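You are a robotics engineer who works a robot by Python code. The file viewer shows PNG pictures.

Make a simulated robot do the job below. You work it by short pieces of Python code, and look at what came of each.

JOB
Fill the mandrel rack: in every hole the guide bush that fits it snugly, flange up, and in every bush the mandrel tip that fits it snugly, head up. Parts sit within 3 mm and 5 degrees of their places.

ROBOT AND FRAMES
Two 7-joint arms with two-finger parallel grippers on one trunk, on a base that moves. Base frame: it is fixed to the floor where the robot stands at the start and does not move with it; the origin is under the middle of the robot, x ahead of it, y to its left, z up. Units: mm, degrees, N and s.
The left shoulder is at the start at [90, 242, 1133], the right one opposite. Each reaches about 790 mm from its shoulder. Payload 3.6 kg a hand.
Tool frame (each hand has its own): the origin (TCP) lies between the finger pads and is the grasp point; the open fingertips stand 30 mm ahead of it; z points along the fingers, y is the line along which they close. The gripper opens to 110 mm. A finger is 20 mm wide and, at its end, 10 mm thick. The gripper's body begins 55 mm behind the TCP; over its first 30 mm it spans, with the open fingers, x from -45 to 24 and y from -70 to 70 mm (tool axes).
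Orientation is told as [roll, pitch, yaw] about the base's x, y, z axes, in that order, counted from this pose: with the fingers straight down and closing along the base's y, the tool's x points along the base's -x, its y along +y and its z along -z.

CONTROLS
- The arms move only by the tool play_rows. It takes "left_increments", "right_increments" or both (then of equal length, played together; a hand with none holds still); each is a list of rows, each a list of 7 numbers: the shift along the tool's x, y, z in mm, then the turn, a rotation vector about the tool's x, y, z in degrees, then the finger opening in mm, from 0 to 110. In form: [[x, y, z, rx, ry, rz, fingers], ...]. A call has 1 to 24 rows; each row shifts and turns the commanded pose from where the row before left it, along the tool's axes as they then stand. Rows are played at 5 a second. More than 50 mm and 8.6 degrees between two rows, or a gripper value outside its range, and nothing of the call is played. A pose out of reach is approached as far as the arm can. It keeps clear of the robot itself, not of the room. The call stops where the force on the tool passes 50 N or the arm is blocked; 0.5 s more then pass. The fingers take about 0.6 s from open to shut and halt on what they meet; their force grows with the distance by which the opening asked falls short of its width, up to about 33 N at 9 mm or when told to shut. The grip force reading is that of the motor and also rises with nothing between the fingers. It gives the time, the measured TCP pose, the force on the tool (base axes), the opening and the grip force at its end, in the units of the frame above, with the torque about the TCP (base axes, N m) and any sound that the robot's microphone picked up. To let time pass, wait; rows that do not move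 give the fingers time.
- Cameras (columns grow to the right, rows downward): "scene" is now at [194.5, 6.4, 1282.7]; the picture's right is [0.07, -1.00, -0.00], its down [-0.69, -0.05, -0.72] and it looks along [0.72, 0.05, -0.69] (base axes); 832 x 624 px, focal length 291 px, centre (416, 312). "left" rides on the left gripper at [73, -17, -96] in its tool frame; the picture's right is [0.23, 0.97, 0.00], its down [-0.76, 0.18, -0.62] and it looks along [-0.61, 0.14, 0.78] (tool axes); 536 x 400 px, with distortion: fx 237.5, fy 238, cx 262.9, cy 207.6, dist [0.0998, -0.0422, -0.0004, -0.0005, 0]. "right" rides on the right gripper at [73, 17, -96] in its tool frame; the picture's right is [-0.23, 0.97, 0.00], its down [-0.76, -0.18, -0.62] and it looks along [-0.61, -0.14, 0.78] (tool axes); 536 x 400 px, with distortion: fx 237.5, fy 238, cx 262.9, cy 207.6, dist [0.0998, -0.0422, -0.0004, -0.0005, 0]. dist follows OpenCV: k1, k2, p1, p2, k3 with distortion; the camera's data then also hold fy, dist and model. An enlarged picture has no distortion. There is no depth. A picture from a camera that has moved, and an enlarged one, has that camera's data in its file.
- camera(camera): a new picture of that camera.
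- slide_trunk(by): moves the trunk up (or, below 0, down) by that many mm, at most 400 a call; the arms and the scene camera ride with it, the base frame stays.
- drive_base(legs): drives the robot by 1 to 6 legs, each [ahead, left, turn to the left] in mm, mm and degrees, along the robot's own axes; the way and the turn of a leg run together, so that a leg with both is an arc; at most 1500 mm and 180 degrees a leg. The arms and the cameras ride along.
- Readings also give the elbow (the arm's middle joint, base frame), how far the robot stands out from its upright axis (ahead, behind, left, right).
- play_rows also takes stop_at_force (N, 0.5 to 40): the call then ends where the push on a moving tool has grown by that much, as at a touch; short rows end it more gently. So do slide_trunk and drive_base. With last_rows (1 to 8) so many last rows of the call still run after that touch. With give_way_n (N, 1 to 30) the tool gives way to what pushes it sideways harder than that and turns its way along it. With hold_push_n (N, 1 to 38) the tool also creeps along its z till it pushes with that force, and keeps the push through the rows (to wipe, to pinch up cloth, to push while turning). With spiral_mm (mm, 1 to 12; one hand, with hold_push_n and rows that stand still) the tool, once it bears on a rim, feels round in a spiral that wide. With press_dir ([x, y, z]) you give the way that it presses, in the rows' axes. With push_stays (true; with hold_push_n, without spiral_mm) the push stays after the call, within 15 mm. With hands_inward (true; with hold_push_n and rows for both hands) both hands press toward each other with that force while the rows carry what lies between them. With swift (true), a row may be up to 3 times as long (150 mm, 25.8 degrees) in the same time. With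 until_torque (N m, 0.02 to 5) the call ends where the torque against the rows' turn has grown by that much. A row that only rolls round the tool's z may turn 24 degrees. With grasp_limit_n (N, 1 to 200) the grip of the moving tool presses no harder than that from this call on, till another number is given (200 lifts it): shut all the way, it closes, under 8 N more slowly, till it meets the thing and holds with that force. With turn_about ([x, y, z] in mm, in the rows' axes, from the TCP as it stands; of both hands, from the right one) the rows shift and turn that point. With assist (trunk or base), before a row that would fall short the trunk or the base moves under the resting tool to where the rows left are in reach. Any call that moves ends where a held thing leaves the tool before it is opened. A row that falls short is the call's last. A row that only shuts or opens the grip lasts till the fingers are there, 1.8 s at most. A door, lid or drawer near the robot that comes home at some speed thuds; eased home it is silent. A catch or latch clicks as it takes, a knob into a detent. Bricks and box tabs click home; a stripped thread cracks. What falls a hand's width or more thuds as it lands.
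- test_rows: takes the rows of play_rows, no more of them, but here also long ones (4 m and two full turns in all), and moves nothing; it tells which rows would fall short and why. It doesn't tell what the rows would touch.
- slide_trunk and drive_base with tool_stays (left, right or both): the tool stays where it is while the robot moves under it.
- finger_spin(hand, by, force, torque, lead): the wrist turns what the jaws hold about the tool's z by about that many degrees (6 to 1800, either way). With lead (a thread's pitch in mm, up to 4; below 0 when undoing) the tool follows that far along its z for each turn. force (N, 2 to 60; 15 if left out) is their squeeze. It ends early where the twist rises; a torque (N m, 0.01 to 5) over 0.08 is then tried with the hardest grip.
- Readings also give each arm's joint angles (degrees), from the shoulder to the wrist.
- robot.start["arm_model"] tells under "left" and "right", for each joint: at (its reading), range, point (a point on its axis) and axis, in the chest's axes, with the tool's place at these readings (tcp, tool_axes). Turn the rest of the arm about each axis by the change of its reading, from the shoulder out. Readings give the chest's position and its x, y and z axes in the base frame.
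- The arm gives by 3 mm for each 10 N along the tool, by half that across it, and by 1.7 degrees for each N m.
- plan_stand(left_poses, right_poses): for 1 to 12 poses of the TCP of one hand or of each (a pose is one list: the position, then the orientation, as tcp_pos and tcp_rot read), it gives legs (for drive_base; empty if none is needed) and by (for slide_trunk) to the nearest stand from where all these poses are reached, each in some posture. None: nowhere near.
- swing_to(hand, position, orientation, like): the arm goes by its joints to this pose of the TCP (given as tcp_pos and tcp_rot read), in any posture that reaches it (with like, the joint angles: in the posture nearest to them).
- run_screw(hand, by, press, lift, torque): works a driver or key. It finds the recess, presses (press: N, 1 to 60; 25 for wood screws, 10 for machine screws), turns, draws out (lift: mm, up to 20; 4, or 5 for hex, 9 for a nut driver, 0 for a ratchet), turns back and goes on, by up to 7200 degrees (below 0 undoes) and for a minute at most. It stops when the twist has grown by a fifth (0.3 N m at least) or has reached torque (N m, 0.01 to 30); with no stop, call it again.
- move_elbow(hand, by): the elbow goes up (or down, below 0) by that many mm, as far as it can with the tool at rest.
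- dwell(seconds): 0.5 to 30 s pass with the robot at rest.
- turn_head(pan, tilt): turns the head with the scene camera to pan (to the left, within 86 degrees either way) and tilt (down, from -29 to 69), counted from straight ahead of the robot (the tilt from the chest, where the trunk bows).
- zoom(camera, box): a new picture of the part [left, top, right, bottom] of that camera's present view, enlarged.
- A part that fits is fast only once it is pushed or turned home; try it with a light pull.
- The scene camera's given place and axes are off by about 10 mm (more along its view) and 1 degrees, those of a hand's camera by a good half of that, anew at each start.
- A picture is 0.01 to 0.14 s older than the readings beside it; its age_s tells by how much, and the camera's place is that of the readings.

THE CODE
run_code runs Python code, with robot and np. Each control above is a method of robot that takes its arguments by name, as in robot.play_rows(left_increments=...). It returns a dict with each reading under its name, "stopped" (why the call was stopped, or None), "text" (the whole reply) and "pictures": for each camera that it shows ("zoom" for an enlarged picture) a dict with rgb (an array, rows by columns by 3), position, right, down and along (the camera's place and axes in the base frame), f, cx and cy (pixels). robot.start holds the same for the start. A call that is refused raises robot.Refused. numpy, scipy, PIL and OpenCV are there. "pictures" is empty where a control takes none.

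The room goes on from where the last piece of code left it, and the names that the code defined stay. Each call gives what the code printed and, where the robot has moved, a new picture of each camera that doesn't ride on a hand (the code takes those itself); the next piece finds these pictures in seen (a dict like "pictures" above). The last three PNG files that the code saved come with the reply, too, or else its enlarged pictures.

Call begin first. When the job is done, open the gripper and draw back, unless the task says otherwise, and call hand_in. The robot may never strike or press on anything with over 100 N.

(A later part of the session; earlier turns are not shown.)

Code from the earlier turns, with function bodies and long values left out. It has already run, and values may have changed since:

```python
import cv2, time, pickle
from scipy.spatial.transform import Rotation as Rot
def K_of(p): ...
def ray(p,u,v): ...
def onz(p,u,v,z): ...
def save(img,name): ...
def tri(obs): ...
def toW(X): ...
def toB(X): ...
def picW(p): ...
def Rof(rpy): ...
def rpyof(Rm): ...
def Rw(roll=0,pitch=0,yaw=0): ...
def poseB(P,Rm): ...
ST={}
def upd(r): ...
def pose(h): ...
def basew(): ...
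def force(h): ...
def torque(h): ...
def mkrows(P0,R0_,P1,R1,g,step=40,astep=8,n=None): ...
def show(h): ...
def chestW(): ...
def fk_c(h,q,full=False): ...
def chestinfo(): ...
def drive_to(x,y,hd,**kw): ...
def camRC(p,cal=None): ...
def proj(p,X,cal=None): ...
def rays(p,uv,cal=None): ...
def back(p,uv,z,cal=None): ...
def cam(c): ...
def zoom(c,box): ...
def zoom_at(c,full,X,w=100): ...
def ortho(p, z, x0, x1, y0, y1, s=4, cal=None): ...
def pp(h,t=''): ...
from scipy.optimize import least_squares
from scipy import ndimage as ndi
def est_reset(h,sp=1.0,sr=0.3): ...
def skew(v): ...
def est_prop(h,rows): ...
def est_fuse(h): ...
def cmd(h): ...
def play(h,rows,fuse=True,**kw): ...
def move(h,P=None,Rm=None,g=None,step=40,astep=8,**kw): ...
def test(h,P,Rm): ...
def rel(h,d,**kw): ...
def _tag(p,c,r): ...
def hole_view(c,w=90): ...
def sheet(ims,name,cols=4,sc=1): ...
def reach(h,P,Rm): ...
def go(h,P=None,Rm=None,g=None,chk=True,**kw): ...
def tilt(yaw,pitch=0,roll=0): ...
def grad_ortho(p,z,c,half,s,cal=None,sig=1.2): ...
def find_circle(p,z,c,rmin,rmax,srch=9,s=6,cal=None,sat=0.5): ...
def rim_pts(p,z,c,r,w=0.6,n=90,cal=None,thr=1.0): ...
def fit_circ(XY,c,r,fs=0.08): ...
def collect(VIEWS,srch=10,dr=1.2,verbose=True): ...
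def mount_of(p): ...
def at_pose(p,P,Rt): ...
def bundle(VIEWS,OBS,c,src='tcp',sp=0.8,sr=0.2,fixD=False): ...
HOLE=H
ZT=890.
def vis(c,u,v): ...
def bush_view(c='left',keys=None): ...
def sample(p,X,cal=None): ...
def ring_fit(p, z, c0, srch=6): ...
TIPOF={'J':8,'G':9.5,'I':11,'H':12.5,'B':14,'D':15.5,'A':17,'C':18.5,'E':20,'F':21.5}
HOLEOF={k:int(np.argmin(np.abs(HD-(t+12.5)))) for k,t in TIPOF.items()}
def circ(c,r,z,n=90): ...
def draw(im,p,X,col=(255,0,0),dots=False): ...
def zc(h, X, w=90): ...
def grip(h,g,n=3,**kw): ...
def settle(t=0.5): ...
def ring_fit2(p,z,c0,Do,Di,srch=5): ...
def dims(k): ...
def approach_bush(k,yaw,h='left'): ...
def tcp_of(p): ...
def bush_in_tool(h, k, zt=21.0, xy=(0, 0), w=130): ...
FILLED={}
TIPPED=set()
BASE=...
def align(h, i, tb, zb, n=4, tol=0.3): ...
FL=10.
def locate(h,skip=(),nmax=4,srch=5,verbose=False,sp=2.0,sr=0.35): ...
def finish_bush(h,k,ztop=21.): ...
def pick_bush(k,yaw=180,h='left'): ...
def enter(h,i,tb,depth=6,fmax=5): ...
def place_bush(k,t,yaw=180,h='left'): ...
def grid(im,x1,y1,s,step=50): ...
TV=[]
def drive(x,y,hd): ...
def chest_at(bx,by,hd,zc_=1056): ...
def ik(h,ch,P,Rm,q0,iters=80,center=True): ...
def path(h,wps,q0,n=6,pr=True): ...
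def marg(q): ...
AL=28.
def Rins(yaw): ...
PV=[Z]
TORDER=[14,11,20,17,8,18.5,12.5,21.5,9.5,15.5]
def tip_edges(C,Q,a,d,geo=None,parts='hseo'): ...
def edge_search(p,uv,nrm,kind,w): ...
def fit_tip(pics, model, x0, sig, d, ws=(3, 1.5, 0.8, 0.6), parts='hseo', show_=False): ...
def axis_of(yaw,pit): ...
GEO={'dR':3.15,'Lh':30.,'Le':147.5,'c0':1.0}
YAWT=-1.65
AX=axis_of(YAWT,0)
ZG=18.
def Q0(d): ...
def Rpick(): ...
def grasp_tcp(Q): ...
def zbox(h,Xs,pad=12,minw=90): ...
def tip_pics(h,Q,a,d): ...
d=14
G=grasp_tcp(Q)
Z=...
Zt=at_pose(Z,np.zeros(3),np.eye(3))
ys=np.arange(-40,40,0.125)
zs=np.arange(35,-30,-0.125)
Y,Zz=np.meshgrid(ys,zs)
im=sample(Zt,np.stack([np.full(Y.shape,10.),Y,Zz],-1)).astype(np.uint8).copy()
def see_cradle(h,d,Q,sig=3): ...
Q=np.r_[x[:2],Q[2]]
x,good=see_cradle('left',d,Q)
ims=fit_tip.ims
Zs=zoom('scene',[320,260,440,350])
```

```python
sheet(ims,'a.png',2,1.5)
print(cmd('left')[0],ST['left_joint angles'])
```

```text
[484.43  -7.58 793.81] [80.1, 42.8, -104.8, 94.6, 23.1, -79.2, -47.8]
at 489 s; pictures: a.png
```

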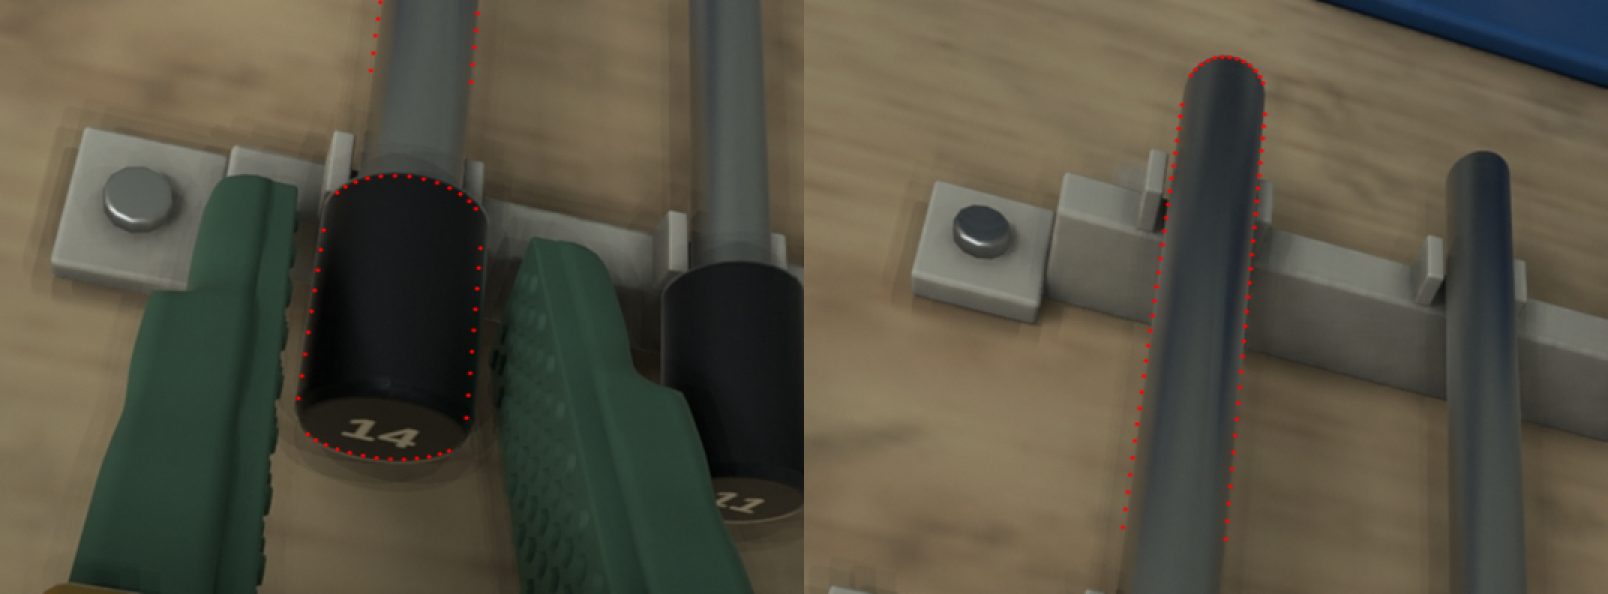

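```python
rel('left',[0,0.7,0],fuse=False); settle(); f0=force('left'); T0=torque('left')
grip('left',0,4,grasp_limit_n=200); settle(); show('left')
def see_hand(h,d,x0=None,sig=(1.5,0.25,1.5,3,0.6),ws=(4,2.5,1.2,0.7),parts='hseo'):
    # x: head centre in tool frame (3), in-plane angle from tool z, out-of-plane angle
    P,Rm=cmd(h)
    if x0 is None: x0=np.array([0,0,ZG,AL,0.])
    def mod(x,k=0):
        at=np.array([np.sin(np.radians(x[3]))*np.cos(np.radians(x[4])),np.sin(np.radians(x[4])),np.cos(np.radians(x[3]))*np.cos(np.radians(x[4]))]); a=Rm@at
        return P+Rm@x[:3]-15*a,a,GEO
    Q,a,_=mod(x0); pics=tip_pics(h,Q,a,d)
    x,good=fit_tip(pics,mod,np.array(x0,float),list(sig),d,ws=ws,show_=True,parts=parts)
    Q,a,_=mod(x); end=Rm.T@(Q+150*a-P)
    print('  in hand',d,x,good,'end',end); see_hand.pics=pics
    return x,end,Rm.T@a
GEO['dR']=3.5
xh,end,at=see_hand('left',d); ims=fit_tip.ims
rel('left',[0,0,30],step=10); settle(1); show('left'); print(force('left')-f0,torque('left')-T0)
xh2,end,at=see_hand('left',d,xh); ims+=fit_tip.ims
settle(3); xh3,end,at=see_hand('left',d,xh2)
sheet(ims,'a.png',2,1.3)
```

```text
left P [484.78  -5.68 795.1 ] rpy [  0.   62.  178.2] F [-0.27  0.43 -0.1 ] T [ 0.01 -0.01  0.02] gap 21.1 gf 33.3
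  in hand 14 [-0.2  -0.15 18.87 27.91  0.07] {'h': 3, 's': 43, 'e': 13, 'o': 13, 'n': 12} end [ 62.99   0.   138.16]
left P [482.86  -8.17 824.6 ] rpy [  0.1  61.8 178.1] F [ 0.22  0.35 -1.8 ] T [-0.01  0.14  0.  ] gap 21.1 gf 33.1
[-0.56  0.3  -1.8 ] [-0.02  0.13 -0.01]
  in hand 14 [-0.05 -0.19 18.59 27.98  0.06] {'h': 4, 's': 51, 'e': 13, 'o': 13, 'n': 11} end [ 63.28  -0.05 137.81]
  in hand 14 [-0.07 -0.2  18.59 27.98  0.07] {'h': 5, 's': 49, 'e': 13, 'o': 13, 'n': 11} end [ 63.27  -0.05 137.81]
at 497 s; pictures: scene, a.png
```

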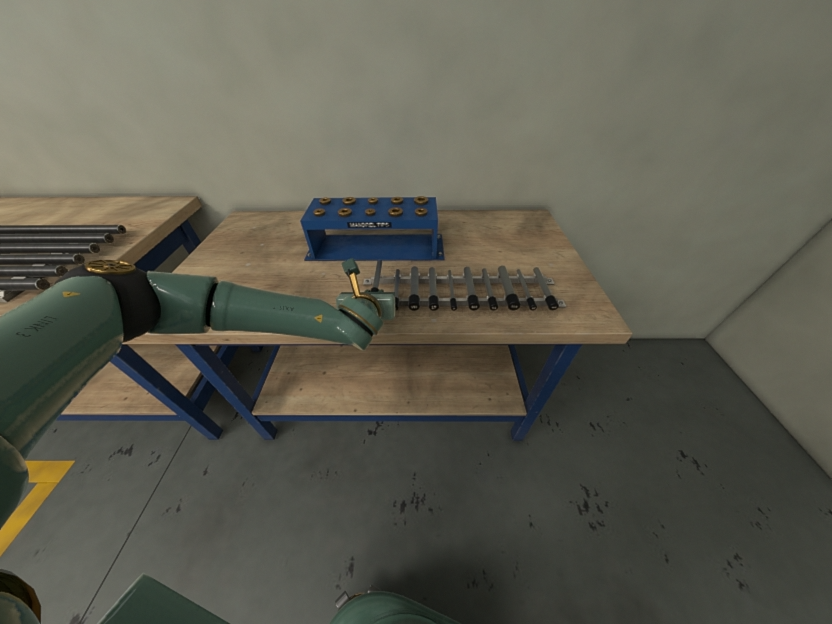

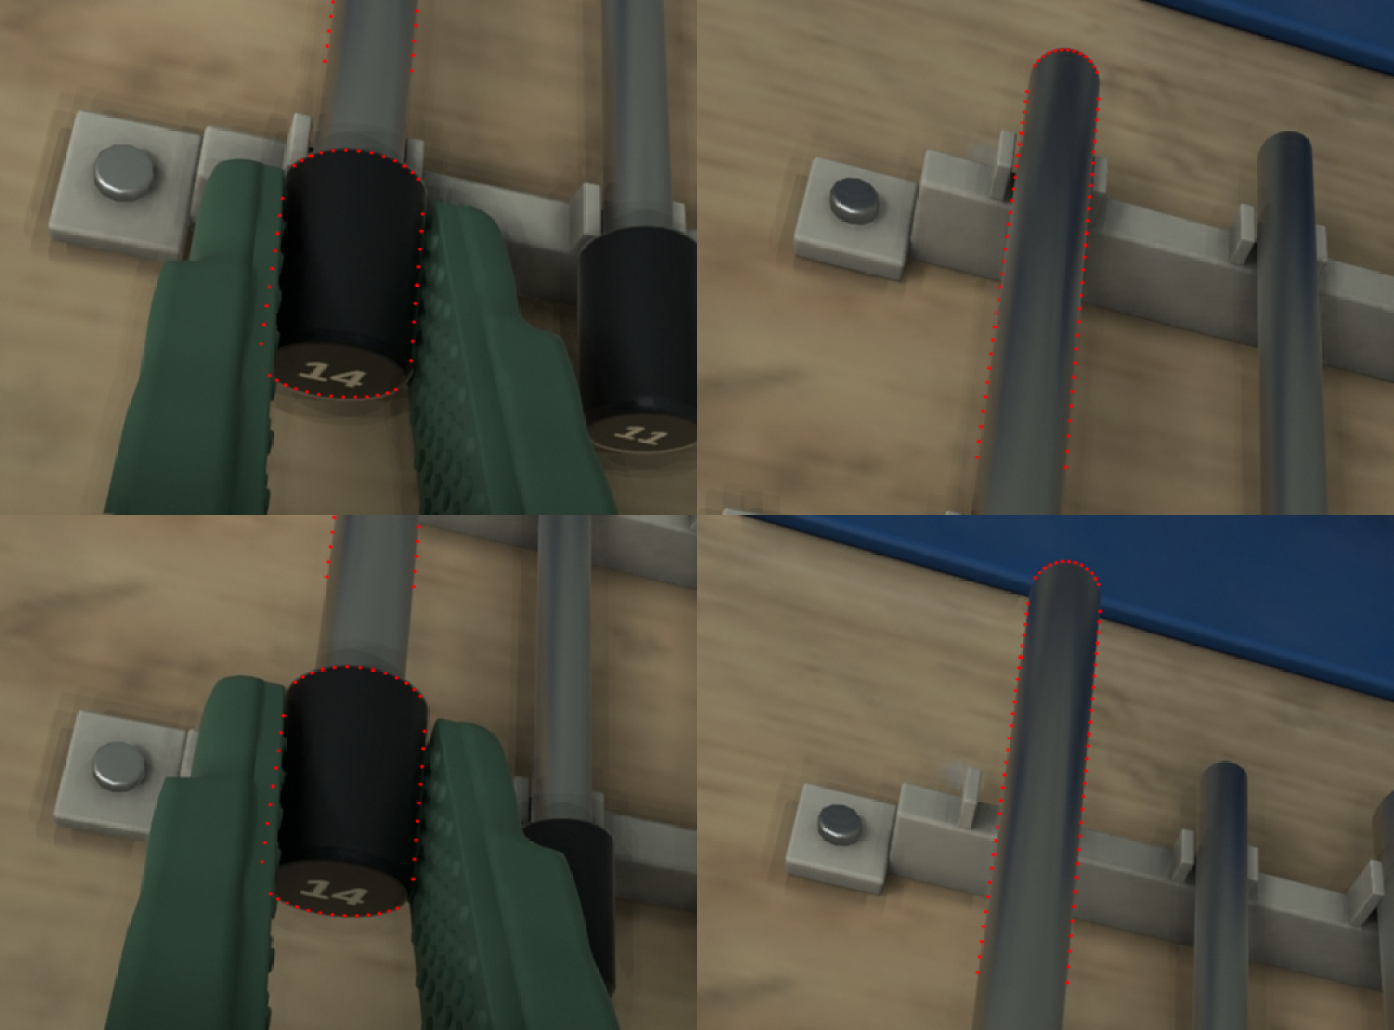

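```python
GEO['dR']=4.0
YI=-50.
def carry(h='left'):
    P=cmd(h)[0]; go(h,[P[0]-10,P[1],930],step=25)
    go(h,[440,P[1]+20,1105],Rins(YI),astep=7); print(ST['left_joint angles'],toW(ST['left_elbow']))
carry(); settle(); xh,end,at=see_hand('left',d,xh3); ims=fit_tip.ims
drive(165,-40,-20); show('left'); show('right')
upd(robot.turn_head(pan=20,tilt=35))
sheet(ims,'a.png',2)
```

```text
[110.1, 56.2, -73.8, 95.4, 123.5, -102.2, 42.7] [ 226.65  301.19 1160.2 ]
  in hand 14 [-1.14  0.03 19.98 28.49  0.06] {'h': 1, 's': 61, 'e': 11, 'o': 13, 'n': 11} end [ 63.26   0.16 138.62]
drive None [166.72 -39.06 -19.5 ]
left P [ 810.4    38.63 1105.7 ] rpy [ -0.1 -28.3 -49.2] F [ 1.19 -0.25 -1.5 ] T [0.01 0.01 0.03] gap 21.1 gf 33.1
right P [ 404.25 -438.8  1126.6 ] rpy [ -0.2   0.1 -19.7] F [-0.3  -0.42  0.2 ] T [ 0.    0.   -0.02] gap 110.0 gf 0.1
at 510 s; pictures: scene, a.png
```

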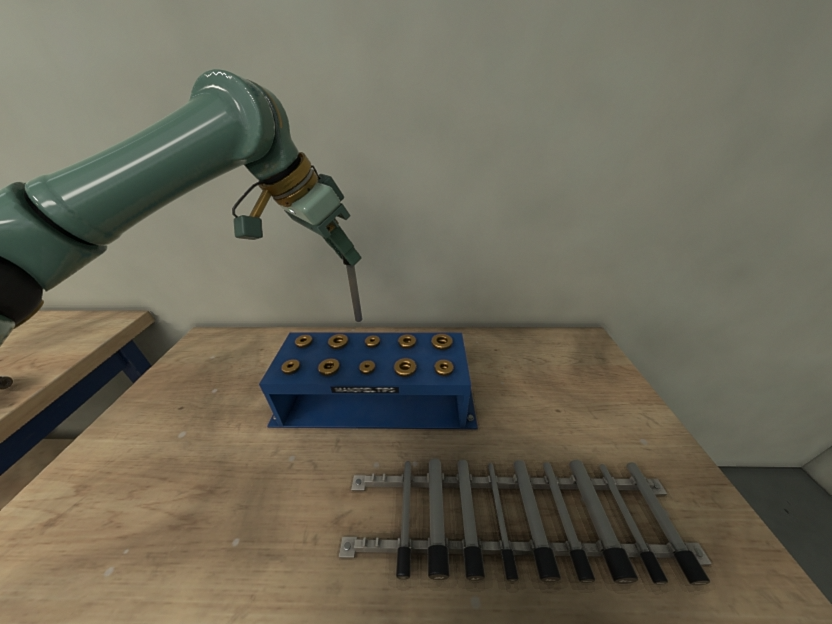

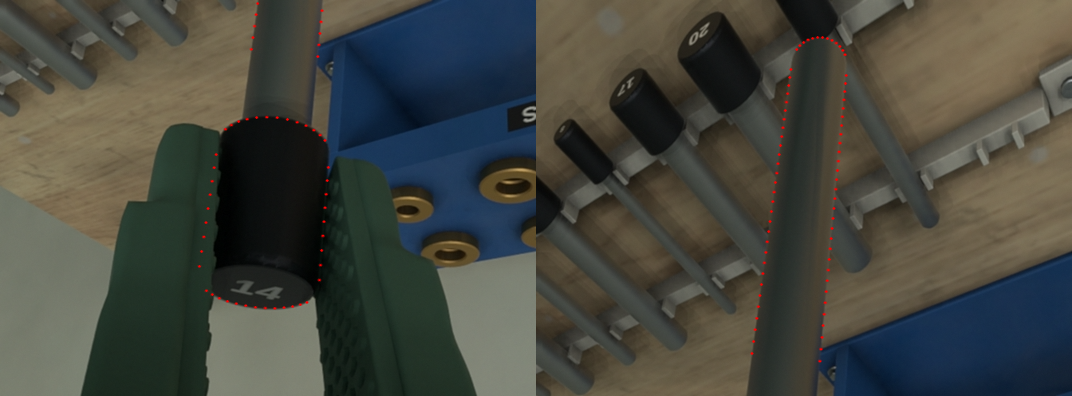

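```python
HT={TIPOF[k]:HOLEOF[k] for k in TIPOF}; KT={TIPOF[k]:k for k in TIPOF}; ZF=ZT+FL
def Rfor(at,yaw):
    # tool orientation with the tip's axis straight down
    Rm=Rins(yaw); a=Rm@at; v=np.cross(a,[0,0,-1.]); return Rot.from_rotvec(v).as_matrix()@Rm
i=HT[d]; end=np.array([63.3,0.05,138.2]); at=np.array([np.sin(np.radians(28.2)),0.001,np.cos(np.radians(28.2))]); Rm=Rfor(at,YI)
go('left',np.r_[HOLE[i],955]-Rm@end,Rm); go('left',np.r_[HOLE[i],ZF+6]-Rm@end,Rm,step=15); settle(); print(ST['left_joint angles'])
p=zc('left',[*HOLE[i],ZF+4],90); F=cam('left'); S=cam('scene'); ps=zoom_at('scene',S,[*HOLE[i],ZF+20],100)
sheet([F['rgb'],p['rgb']],'a.png',2,1.5); save(ps['rgb'],'b.png')
```

```text
[108.5, 37.4, -79.7, 102.9, 110.9, -95.4, 64.9]
at 514 s; pictures: scene, a.png, b.png
```

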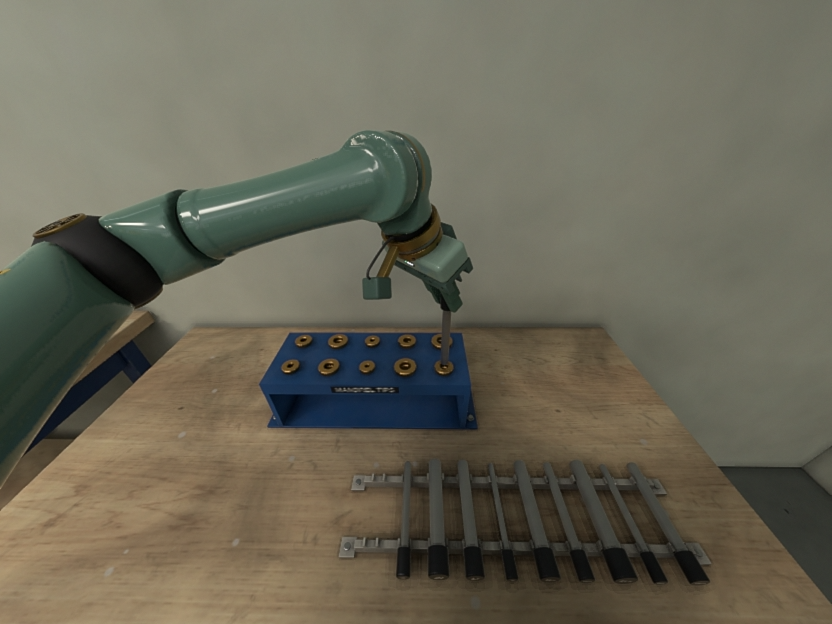

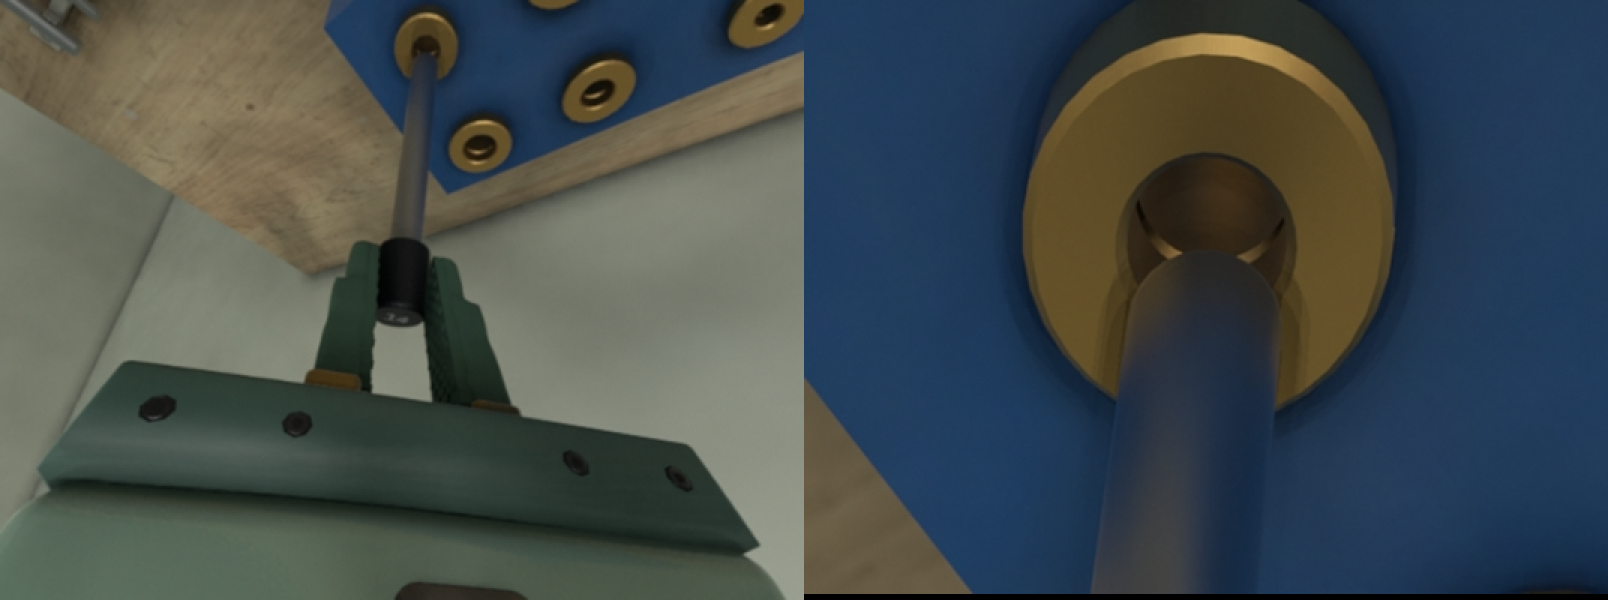

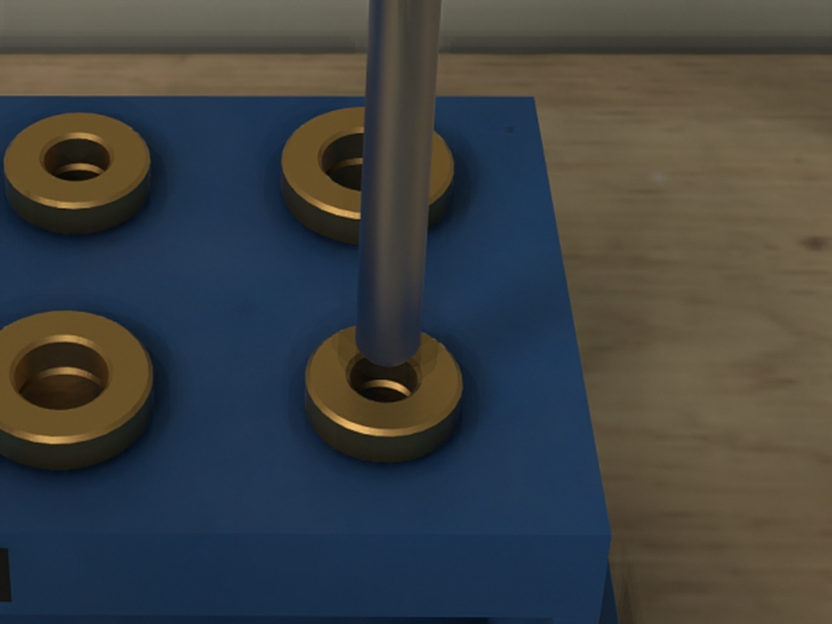

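```python
def align_tip(h,i,end,zb,n=3,tol=0.6):
    for it in range(n):
        settle(); o=locate(h,verbose=True,srch=6,nmax=3,sp=2.0,sr=0.3)
        if o is None: print('no features'); return None
        Y=o[0]+o[1]@end; e=np.r_[HOLE[i],zb]-Y; print('  err',e)
        if np.hypot(*e[:2])<tol or it==n-1: return e
        move(h,cmd(h)[0]+np.r_[e[:2],e[2] if abs(e[2])>1.5 else 0]*(1 if it==0 else 0.8),fuse=False)
e=align_tip('left',i,end,ZF+4)
p=zc('left',[*HOLE[i],ZF+4],90); ps=zoom_at('scene',S,[*HOLE[i],ZF+10],60)
sheet([p['rgb'],cv2.resize(ps['rgb'],(528,396))],'a.png',2,1.4)
```

```text
locate [9, 3, 4] dev [ 1.09  0.5   0.5  -0.24  0.15  0.33] res 0.9
  err [-1.35  0.12 -2.57]
  locate [9, 3, 4] dev [ 1.12  0.15  0.72 -0.25  0.17  0.31] res 0.9
  err [ 0.02  0.39 -0.22]
at 516 s; pictures: scene, a.png
```

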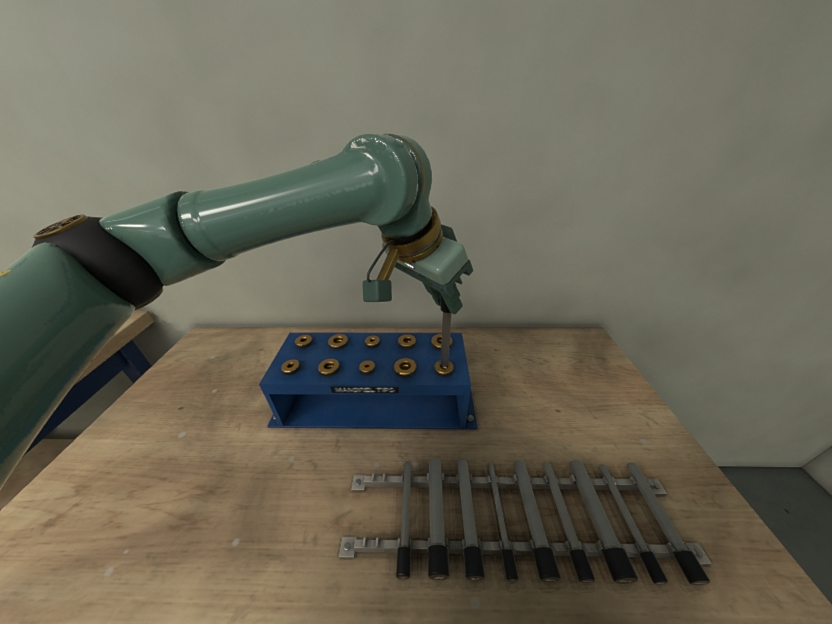

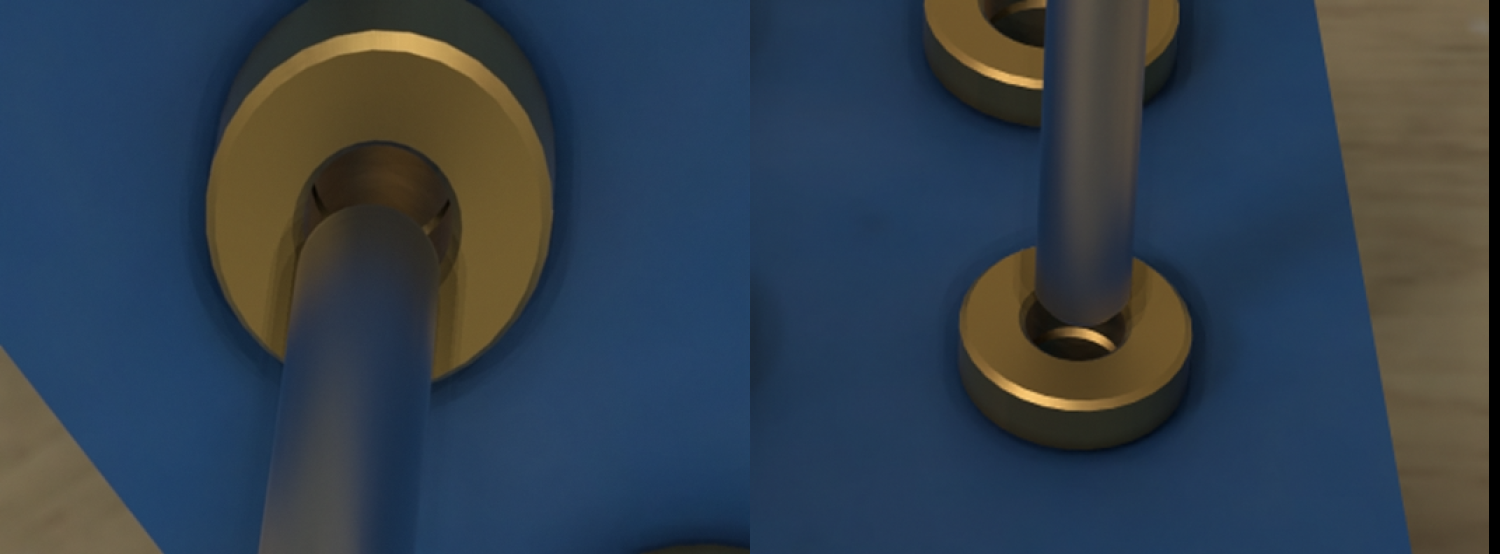

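```python
rel('left',[0,0.5,0],fuse=False); settle(); f0=force('left'); T0=torque('left')
for s in range(8):
    rel('left',[0,0,-2.],fuse=False); settle(); f=force('left')-f0
    print(cmd('left')[0]+cmd('left')[1]@end,f,torque('left')-T0)
    if f[2]>4: break
else:
    for s in range(5):
        r=rel('left',[0,0,-10.],step=5,fuse=False,stop_at_force=8); settle(); f=force('left')-f0
        print(cmd('left')[0]+cmd('left')[1]@end,f,torque('left')-T0)
        if r['stopped']: break
```

```text
[ 746.12 -125.55  901.48] [ 0.07 -2.12  0.7 ] [ 0.04 -0.   -0.01]
[ 746.12 -125.55  899.48] [ 1.08 -1.73 -0.8 ] [ 0.08  0.   -0.02]
[ 746.12 -125.55  897.48] [ 1.49 -2.03 -0.9 ] [0.04 0.01 0.  ]
[ 746.12 -125.55  895.48] [ 1.35 -2.16  0.7 ] [-0.03 -0.01  0.  ]
[ 746.12 -125.55  893.48] [ 0.11 -0.99  0.1 ] [ 0.05  0.01 -0.03]
[ 746.12 -125.55  891.48] [ 1.51 -1.46  0.  ] [ 0.03 -0.02 -0.02]
[ 746.12 -125.55  889.48] [ 0.85 -2.22 -0.7 ] [0.   0.01 0.  ]
[ 746.12 -125.55  887.48] [ 0.78 -2.29  0.6 ] [ 0.02 -0.02  0.03]
[ 746.12 -125.55  877.48] [ 0.1  -1.42 -0.6 ] [ 0.02  0.02 -0.02]
[ 746.12 -125.55  867.48] [ 0.23 -1.56 -0.7 ] [ 0.06 -0.04 -0.02]
[ 746.12 -125.55  857.48] [ 0.46 -1.22 -0.2 ] [ 0.03 -0.02 -0.02]
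[ 746.12 -125.55  847.48] [ 1.  -1.8 -0.9] [-0.01  0.04  0.  ]
[ 746.12 -125.55  837.48] [ 1.23 -1.31 -0.4 ] [-0.   -0.01  0.03]
at 532 s; pictures: scene
```

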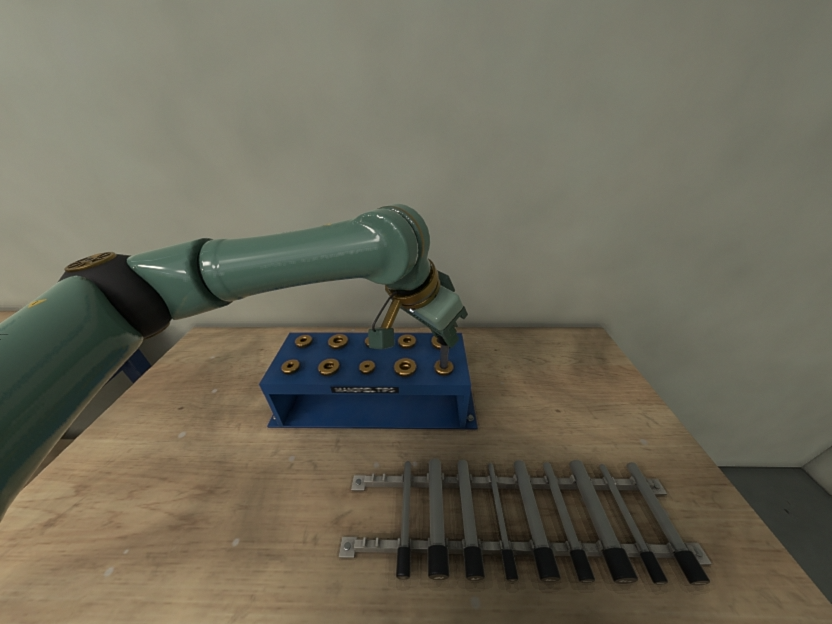

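```python
def finish_tip(h,d,end):
    i=HT[d]
    for att in range(4):
        z=(cmd(h)[0]+cmd(h)[1]@end)[2]
        if z<784: break
        f0=force(h); r=rel(h,[0,0,781.3-z],step=5,fuse=False,stop_at_force=8); settle(); show(h)
        if r['stopped']:
            z=(cmd(h)[0]+cmd(h)[1]@end)[2]; f=force(h); print('  stop at',z,f)
            if z>784: rel(h,[np.clip(f[0]*0.12,-1,1),np.clip(f[1]*0.12,-1,1),0],fuse=False); settle()
    else: raise RuntimeError('tip not down')
    grip(h,d+8+12,3); settle()
    P,Rm=cmd(h); move(h,P-Rm[:,2]*25+[0,0,12],step=12); rel(h,[0,0,30],step=20); settle()
    TIPPED.add(i); finish_tip.p=zc(h,[*HOLE[i],ZF+12],120)
finish_tip('left',d,end)
S=cam('scene'); ps=zoom_at('scene',S,[*HOLE[i],ZF+10],80)
sheet([finish_tip.p['rgb'],cv2.resize(ps['rgb'],(528,396))],'a.png',2,1.4); print(ST['left_joint angles'],toW(ST['left_elbow']))
```

```text
left P [ 739.17 -118.52  934.5 ] rpy [ -0.4 -28.2 -49.9] F [-0.51 -0.34 -2.8 ] T [-0.01  0.   -0.02] gap 21.1 gf 33.0
[101.2, 40.6, -81.1, 109.2, 101.7, -90.4, 66.0] [ 636.29  240.98 1126.6 ]
at 539 s; pictures: scene, a.png
```

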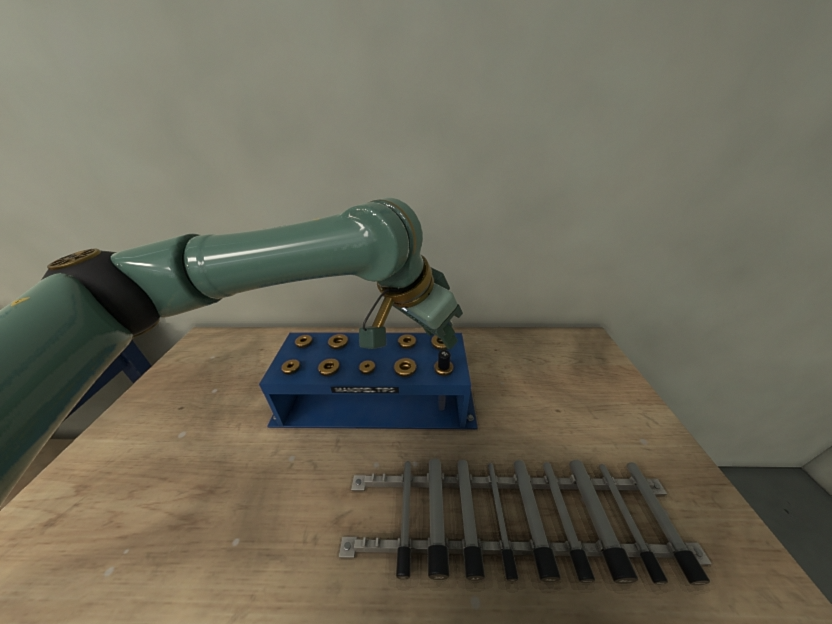

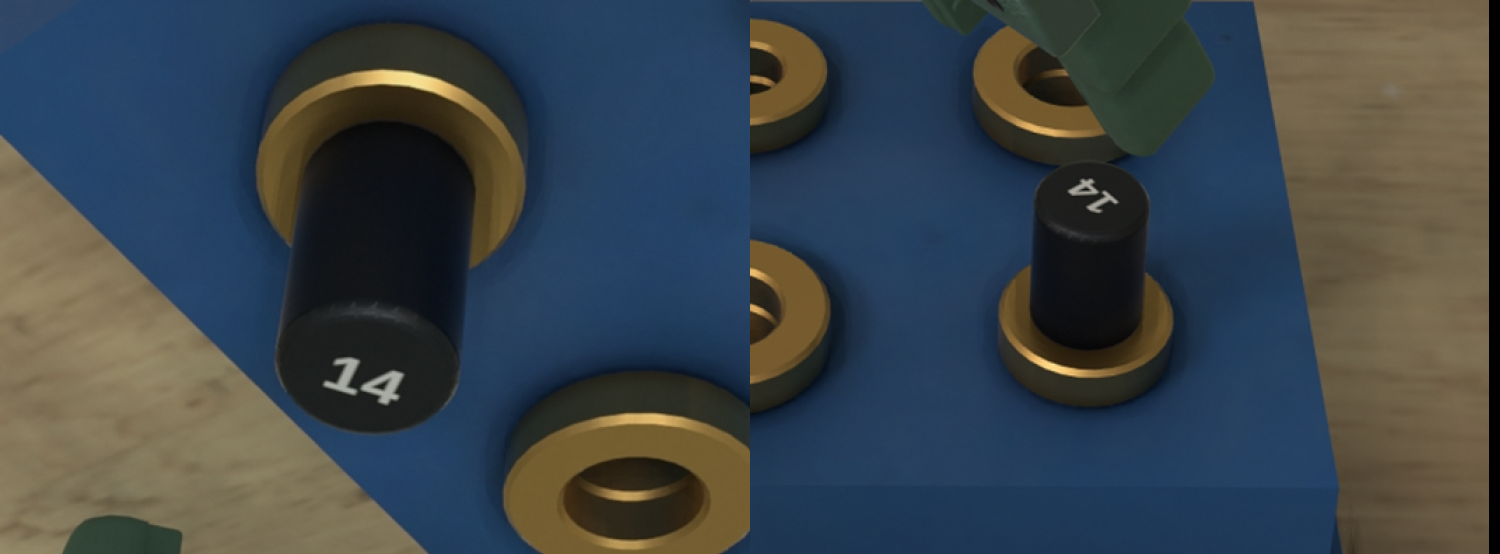

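```python
def pick_tip(d,h='left'):
    Q=Q0(d); y=Q[1]
    P=cmd(h)[0]
    if basew()[0]>0:
        go(h,[P[0]-10,P[1]+10,1030]); go(h,[780,10,1100],Rins(YI))
    drive(-200,y-50,-20)
    go(h,[430,y,930],Rpick(),g=d+8+9,astep=7)
    G=grasp_tcp(Q); go(h,G+[-25,0,35],Rpick(),step=25); settle()
    x,good=see_cradle(h,d,Q); pick_tip.ims=fit_tip.ims[:1]
    assert good['s']>25 and good['e']>6 and np.abs(x[:2]-Q[:2]).max()<5,'tip not found'
    Q=np.r_[x[:2],Q[2]]
    r=go(h,grasp_tcp(Q),Rpick(),step=10,stop_at_force=6); settle(); assert not r['stopped'],'touched'
    for it in range(2):
        x,good=see_cradle(h,d,Q); Q=np.r_[x[:2],Q[2]]; e=grasp_tcp(Q)-cmd(h)[0]; print('  off',e,pose(h)[0]-cmd(h)[0])
        if abs(e[1])<0.8 and abs(e[0])<1.5: break
        rel(h,e*[0.8,0.8,0],fuse=False); settle()
    f0=force(h); grip(h,0,4,grasp_limit_n=200); settle(); show(h)
    assert abs(ST[h+'_finger_gap']-(d+7.2))<1.2,'gap'
    xh,end0,at=see_hand(h,d)
    rel(h,[0,0,30],step=10); settle(); show(h)
    xh,end,at=see_hand(h,d,xh); pick_tip.ims+=fit_tip.ims
    return xh,end0,end
d=21.5; xh,end0,end=pick_tip(d); sheet(pick_tip.ims,'a.png',3)
```

```text
drive None [-198.71 -384.41  -20.  ]
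  tip 21.5 [ 476.19 -336.97  788.98   -1.81    0.21] {'h': 4, 's': 66, 'e': 12, 'o': 10, 'n': 11}
  tip 21.5 [ 475.77 -336.31  788.52   -1.6     0.12] {'h': 6, 's': 51, 'e': 13, 'o': 8, 'n': 11}
  off [-0.52  0.96 -0.09] [0.18 0.12 0.31]
  tip 21.5 [ 475.86 -336.49  788.3    -1.59    0.06] {'h': 5, 's': 53, 'e': 13, 'o': 8, 'n': 11}
  off [-0.01  0.01 -0.09] [-1.66 -0.15  1.41]
left P [ 472.97 -336.4   798.2 ] rpy [  0.6  61.9 178.8] F [1.68 1.72 1.4 ] T [-0.   -0.01  0.05] gap 28.8 gf 33.3
  in hand 21.5 [-0.5   0.22 19.22 28.42 -0.02] {'h': 0, 's': 55, 'e': 13, 'o': 12, 'n': 12} end [ 63.76   0.17 137.95]
left P [ 473.02 -337.04  827.3 ] rpy [  0.5  61.7 178.8] F [-0.35  0.22 -4.7 ] T [-0.    0.33  0.01] gap 28.8 gf 33.2
  in hand 21.5 [-0.65  0.25 19.41 28.47 -0.03] {'h': 0, 's': 61, 'e': 13, 'o': 13, 'n': 13} end [ 63.7    0.18 138.09]
at 560 s; pictures: scene, a.png
```

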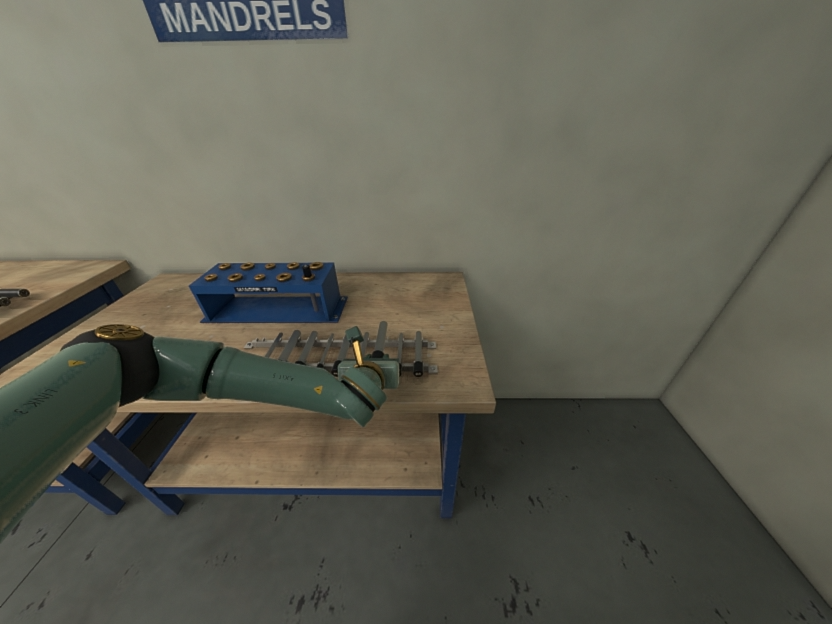

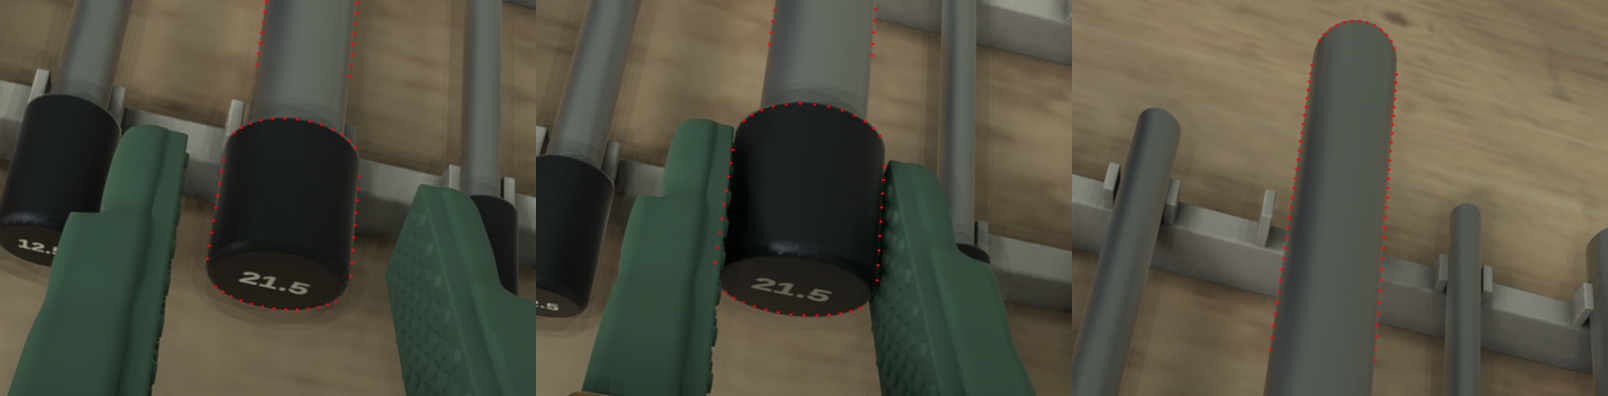

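```python
def place_tip(d,xh,end1,h='left'):
    i=HT[d]; carry(h)
    drive(165,-40,-20)
    go(h,[790,20,1105],Rins(YI)); settle()
    xh,end,at=see_hand(h,d,xh)
    if np.linalg.norm(end-end1)>1.5: print('  !! in-hand change',end-end1)
    else: end=(end+end1)/2
    assert np.linalg.norm(end-[63.4,0,138])<5
    at=end-np.array([0,0,xh[2]+xh[0]*-1.88*0]) ; ang=(xh[3]+AL+0.1)/2
    at=np.array([np.sin(np.radians(ang)),0,np.cos(np.radians(ang))]); Rm=Rfor(at,YI)
    go(h,np.r_[HOLE[i],955]-Rm@end,Rm); go(h,np.r_[HOLE[i],ZF+5]-Rm@end,Rm,step=15)
    ok,t=reach(h,np.r_[HOLE[i],781]-Rm@end,Rm); assert ok,t
    for att in range(3):
        e=align_tip(h,i,end,ZF+3.5,tol=0.7); assert e is not None
        settle(); f0=force(h); good=True
        for s in range(7):
            rel(h,[0,0,-2.],fuse=False); settle(); f=force(h)-f0
            if f[2]>4.5: print('  contact',cmd(h)[0]+cmd(h)[1]@end,f); good=False; break
        if good: break
        rel(h,[0,0,ZF+4-(cmd(h)[0]+cmd(h)[1]@end)[2]],fuse=False)
    else: raise RuntimeError('no entry')
    print('  entered',f)
    finish_tip(h,d,end)
place_tip(d,xh,end); save(finish_tip.p['rgb'],'a.png')
```

```text
[111.8, 56.2, -75.4, 97.1, 124.7, -102.2, 43.9] [ 237.74  -21.34 1164.1 ]
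drive None [159.79 -43.65 -18.8 ]
  in hand 21.5 [-0.46  0.22 19.02 28.31 -0.09] {'h': 0, 's': 55, 'e': 12, 'o': 13, 'n': 13} end [ 63.57   0.01 137.87]
  locate [4] dev [-0.14 -0.81  0.28 -0.05  0.01 -0.  ] res 0.0
  err [ 0.44  1.15 -2.  ]
  locate [4] dev [ 0.47 -0.07  0.39 -0.01 -0.03  0.  ] res 0.0
  err [-0.72 -0.85 -0.11]
no features
Traceback (most recent call last):
  File "code65", line 25, in <module>
    place_tip(d,xh,end); save(finish_tip.p['rgb'],'a.png')
    ~~~~~~~~~^^^^^^^^^^
  File "code65", line 15, in place_tip
    e=align_tip(h,i,end,ZF+3.5,tol=0.7); assert e is not None
                                                ^^^^^^^^^^^^^
AssertionError
at 579 s; pictures: scene, 1282_zoom.png, 1285_zoom.png, 1288_zoom.png
```

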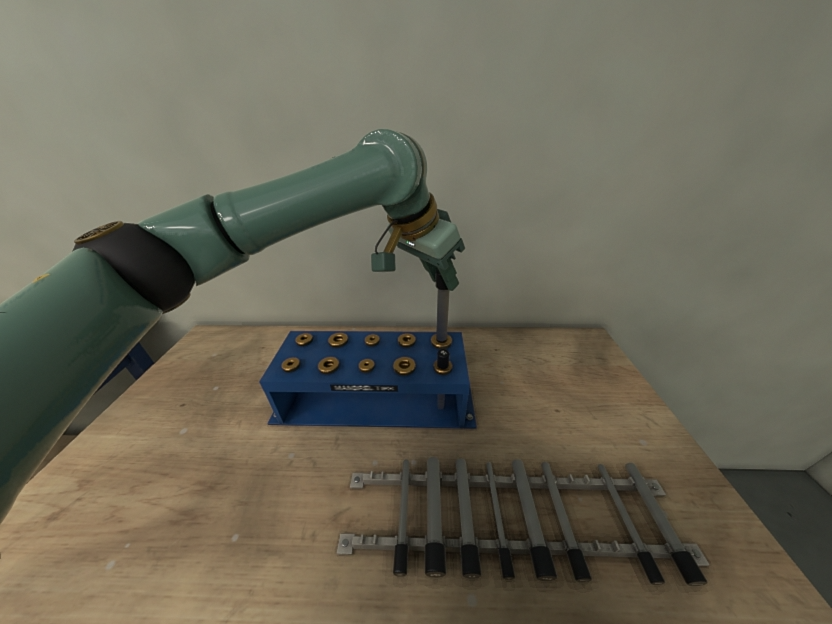

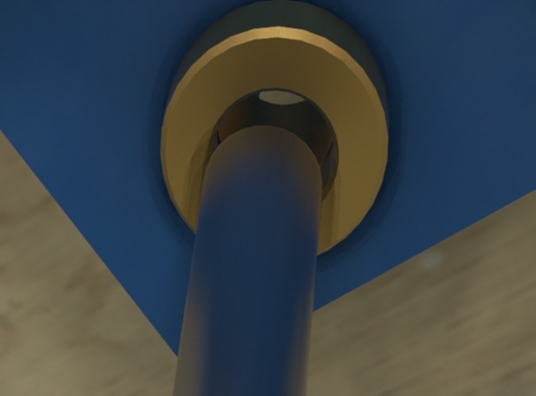

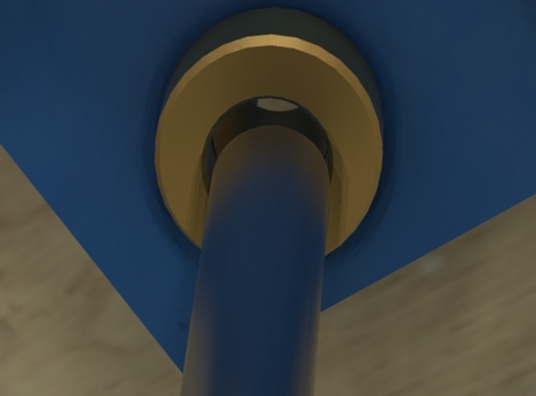

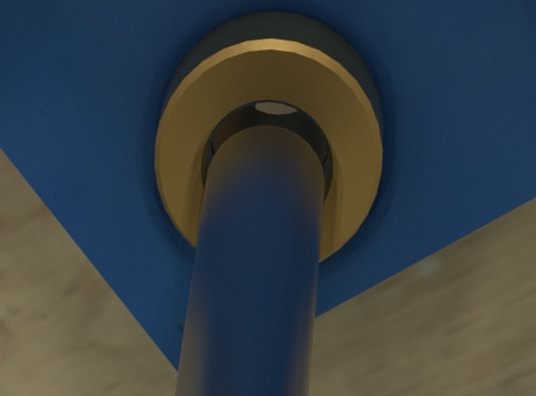

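```python
def ring_err(h,i,end,zb):
    P0,R0_=cmd(h); X=np.r_[HOLE[i],ZF]; p=zc(h,X,110); ring_err.p=p
    o=ring_fit2(p,ZF,HOLE[i],*dims(FILLED[i]),srch=6)
    if o is None or o[2]<0.22: return None
    C=camRC(p)[1]; s=o[1]; lam=1/(1+(s-1)*0.7)   # blend ring scale with the commanded height
    Y=C+(np.r_[o[0],ZF]-C)*lam
    e=Y+[0,0,zb-ZF]-(P0+R0_@end); print('  ring q %.2f s %.4f err'%(o[2],s),e); return e
def insert_tip(d,end,h='left'):
    i=HT[d]
    for att in range(3):
        for it in range(3):
            settle(); e=ring_err(h,i,end,ZF+3.5); assert e is not None,'no ring'
            if np.hypot(*e[:2])<0.75 or it==2: break
            move(h,cmd(h)[0]+np.r_[e[:2],e[2] if abs(e[2])>1.5 else 0]*(0.9 if it==0 else 0.6),fuse=False)
        insert_tip.p=ring_err.p
        f0=force(h); good=True
        for s in range(7):
            rel(h,[0,0,-2.],fuse=False); settle(); f=force(h)-f0
            if f[2]>4.5: print('  contact',cmd(h)[0]+cmd(h)[1]@end,f); good=False; break
        if good: break
        rel(h,[0,0,ZF+4-(cmd(h)[0]+cmd(h)[1]@end)[2]],fuse=False)
    else: raise RuntimeError('no entry')
    print('  entered',f)
    finish_tip(h,d,end)
def bring_tip(d,xh,end1,h='left'):
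    i=HT[d]; carry(h)
    drive(165,-40,-20)
    go(h,[790,20,1105],Rins(YI)); settle()
    xh,end,at=see_hand(h,d,xh)
    if np.linalg.norm(end-end1)>1.5: print('  !! in-hand change',end-end1)
    else: end=(end+end1)/2
    assert np.linalg.norm(end-[63.4,0,138])<5
    ang=(xh[3]+AL+0.1)/2
    at=np.array([np.sin(np.radians(ang)),0,np.cos(np.radians(ang))]); Rm=Rfor(at,YI)
    go(h,np.r_[HOLE[i],955]-Rm@end,Rm); go(h,np.r_[HOLE[i],ZF+5]-Rm@end,Rm,step=15)
    ok,t=reach(h,np.r_[HOLE[i],781]-Rm@end,Rm); assert ok,t
    return end
end=np.array([63.63,0.1,137.98])
insert_tip(d,end); sheet([insert_tip.p['rgb'],finish_tip.p['rgb']],'a.png',2)
```

```text
ring q 0.39 s 1.0005 err [ 0.13 -0.26  0.36]
  entered [0.29 0.13 0.3 ]
left P [ 813.64 -121.71  932.5 ] rpy [ -0.2 -28.2 -50.1] F [-0.44 -0.55 -4.9 ] T [0.   0.06 0.  ] gap 28.9 gf 32.7
at 596 s; pictures: scene, a.png
```

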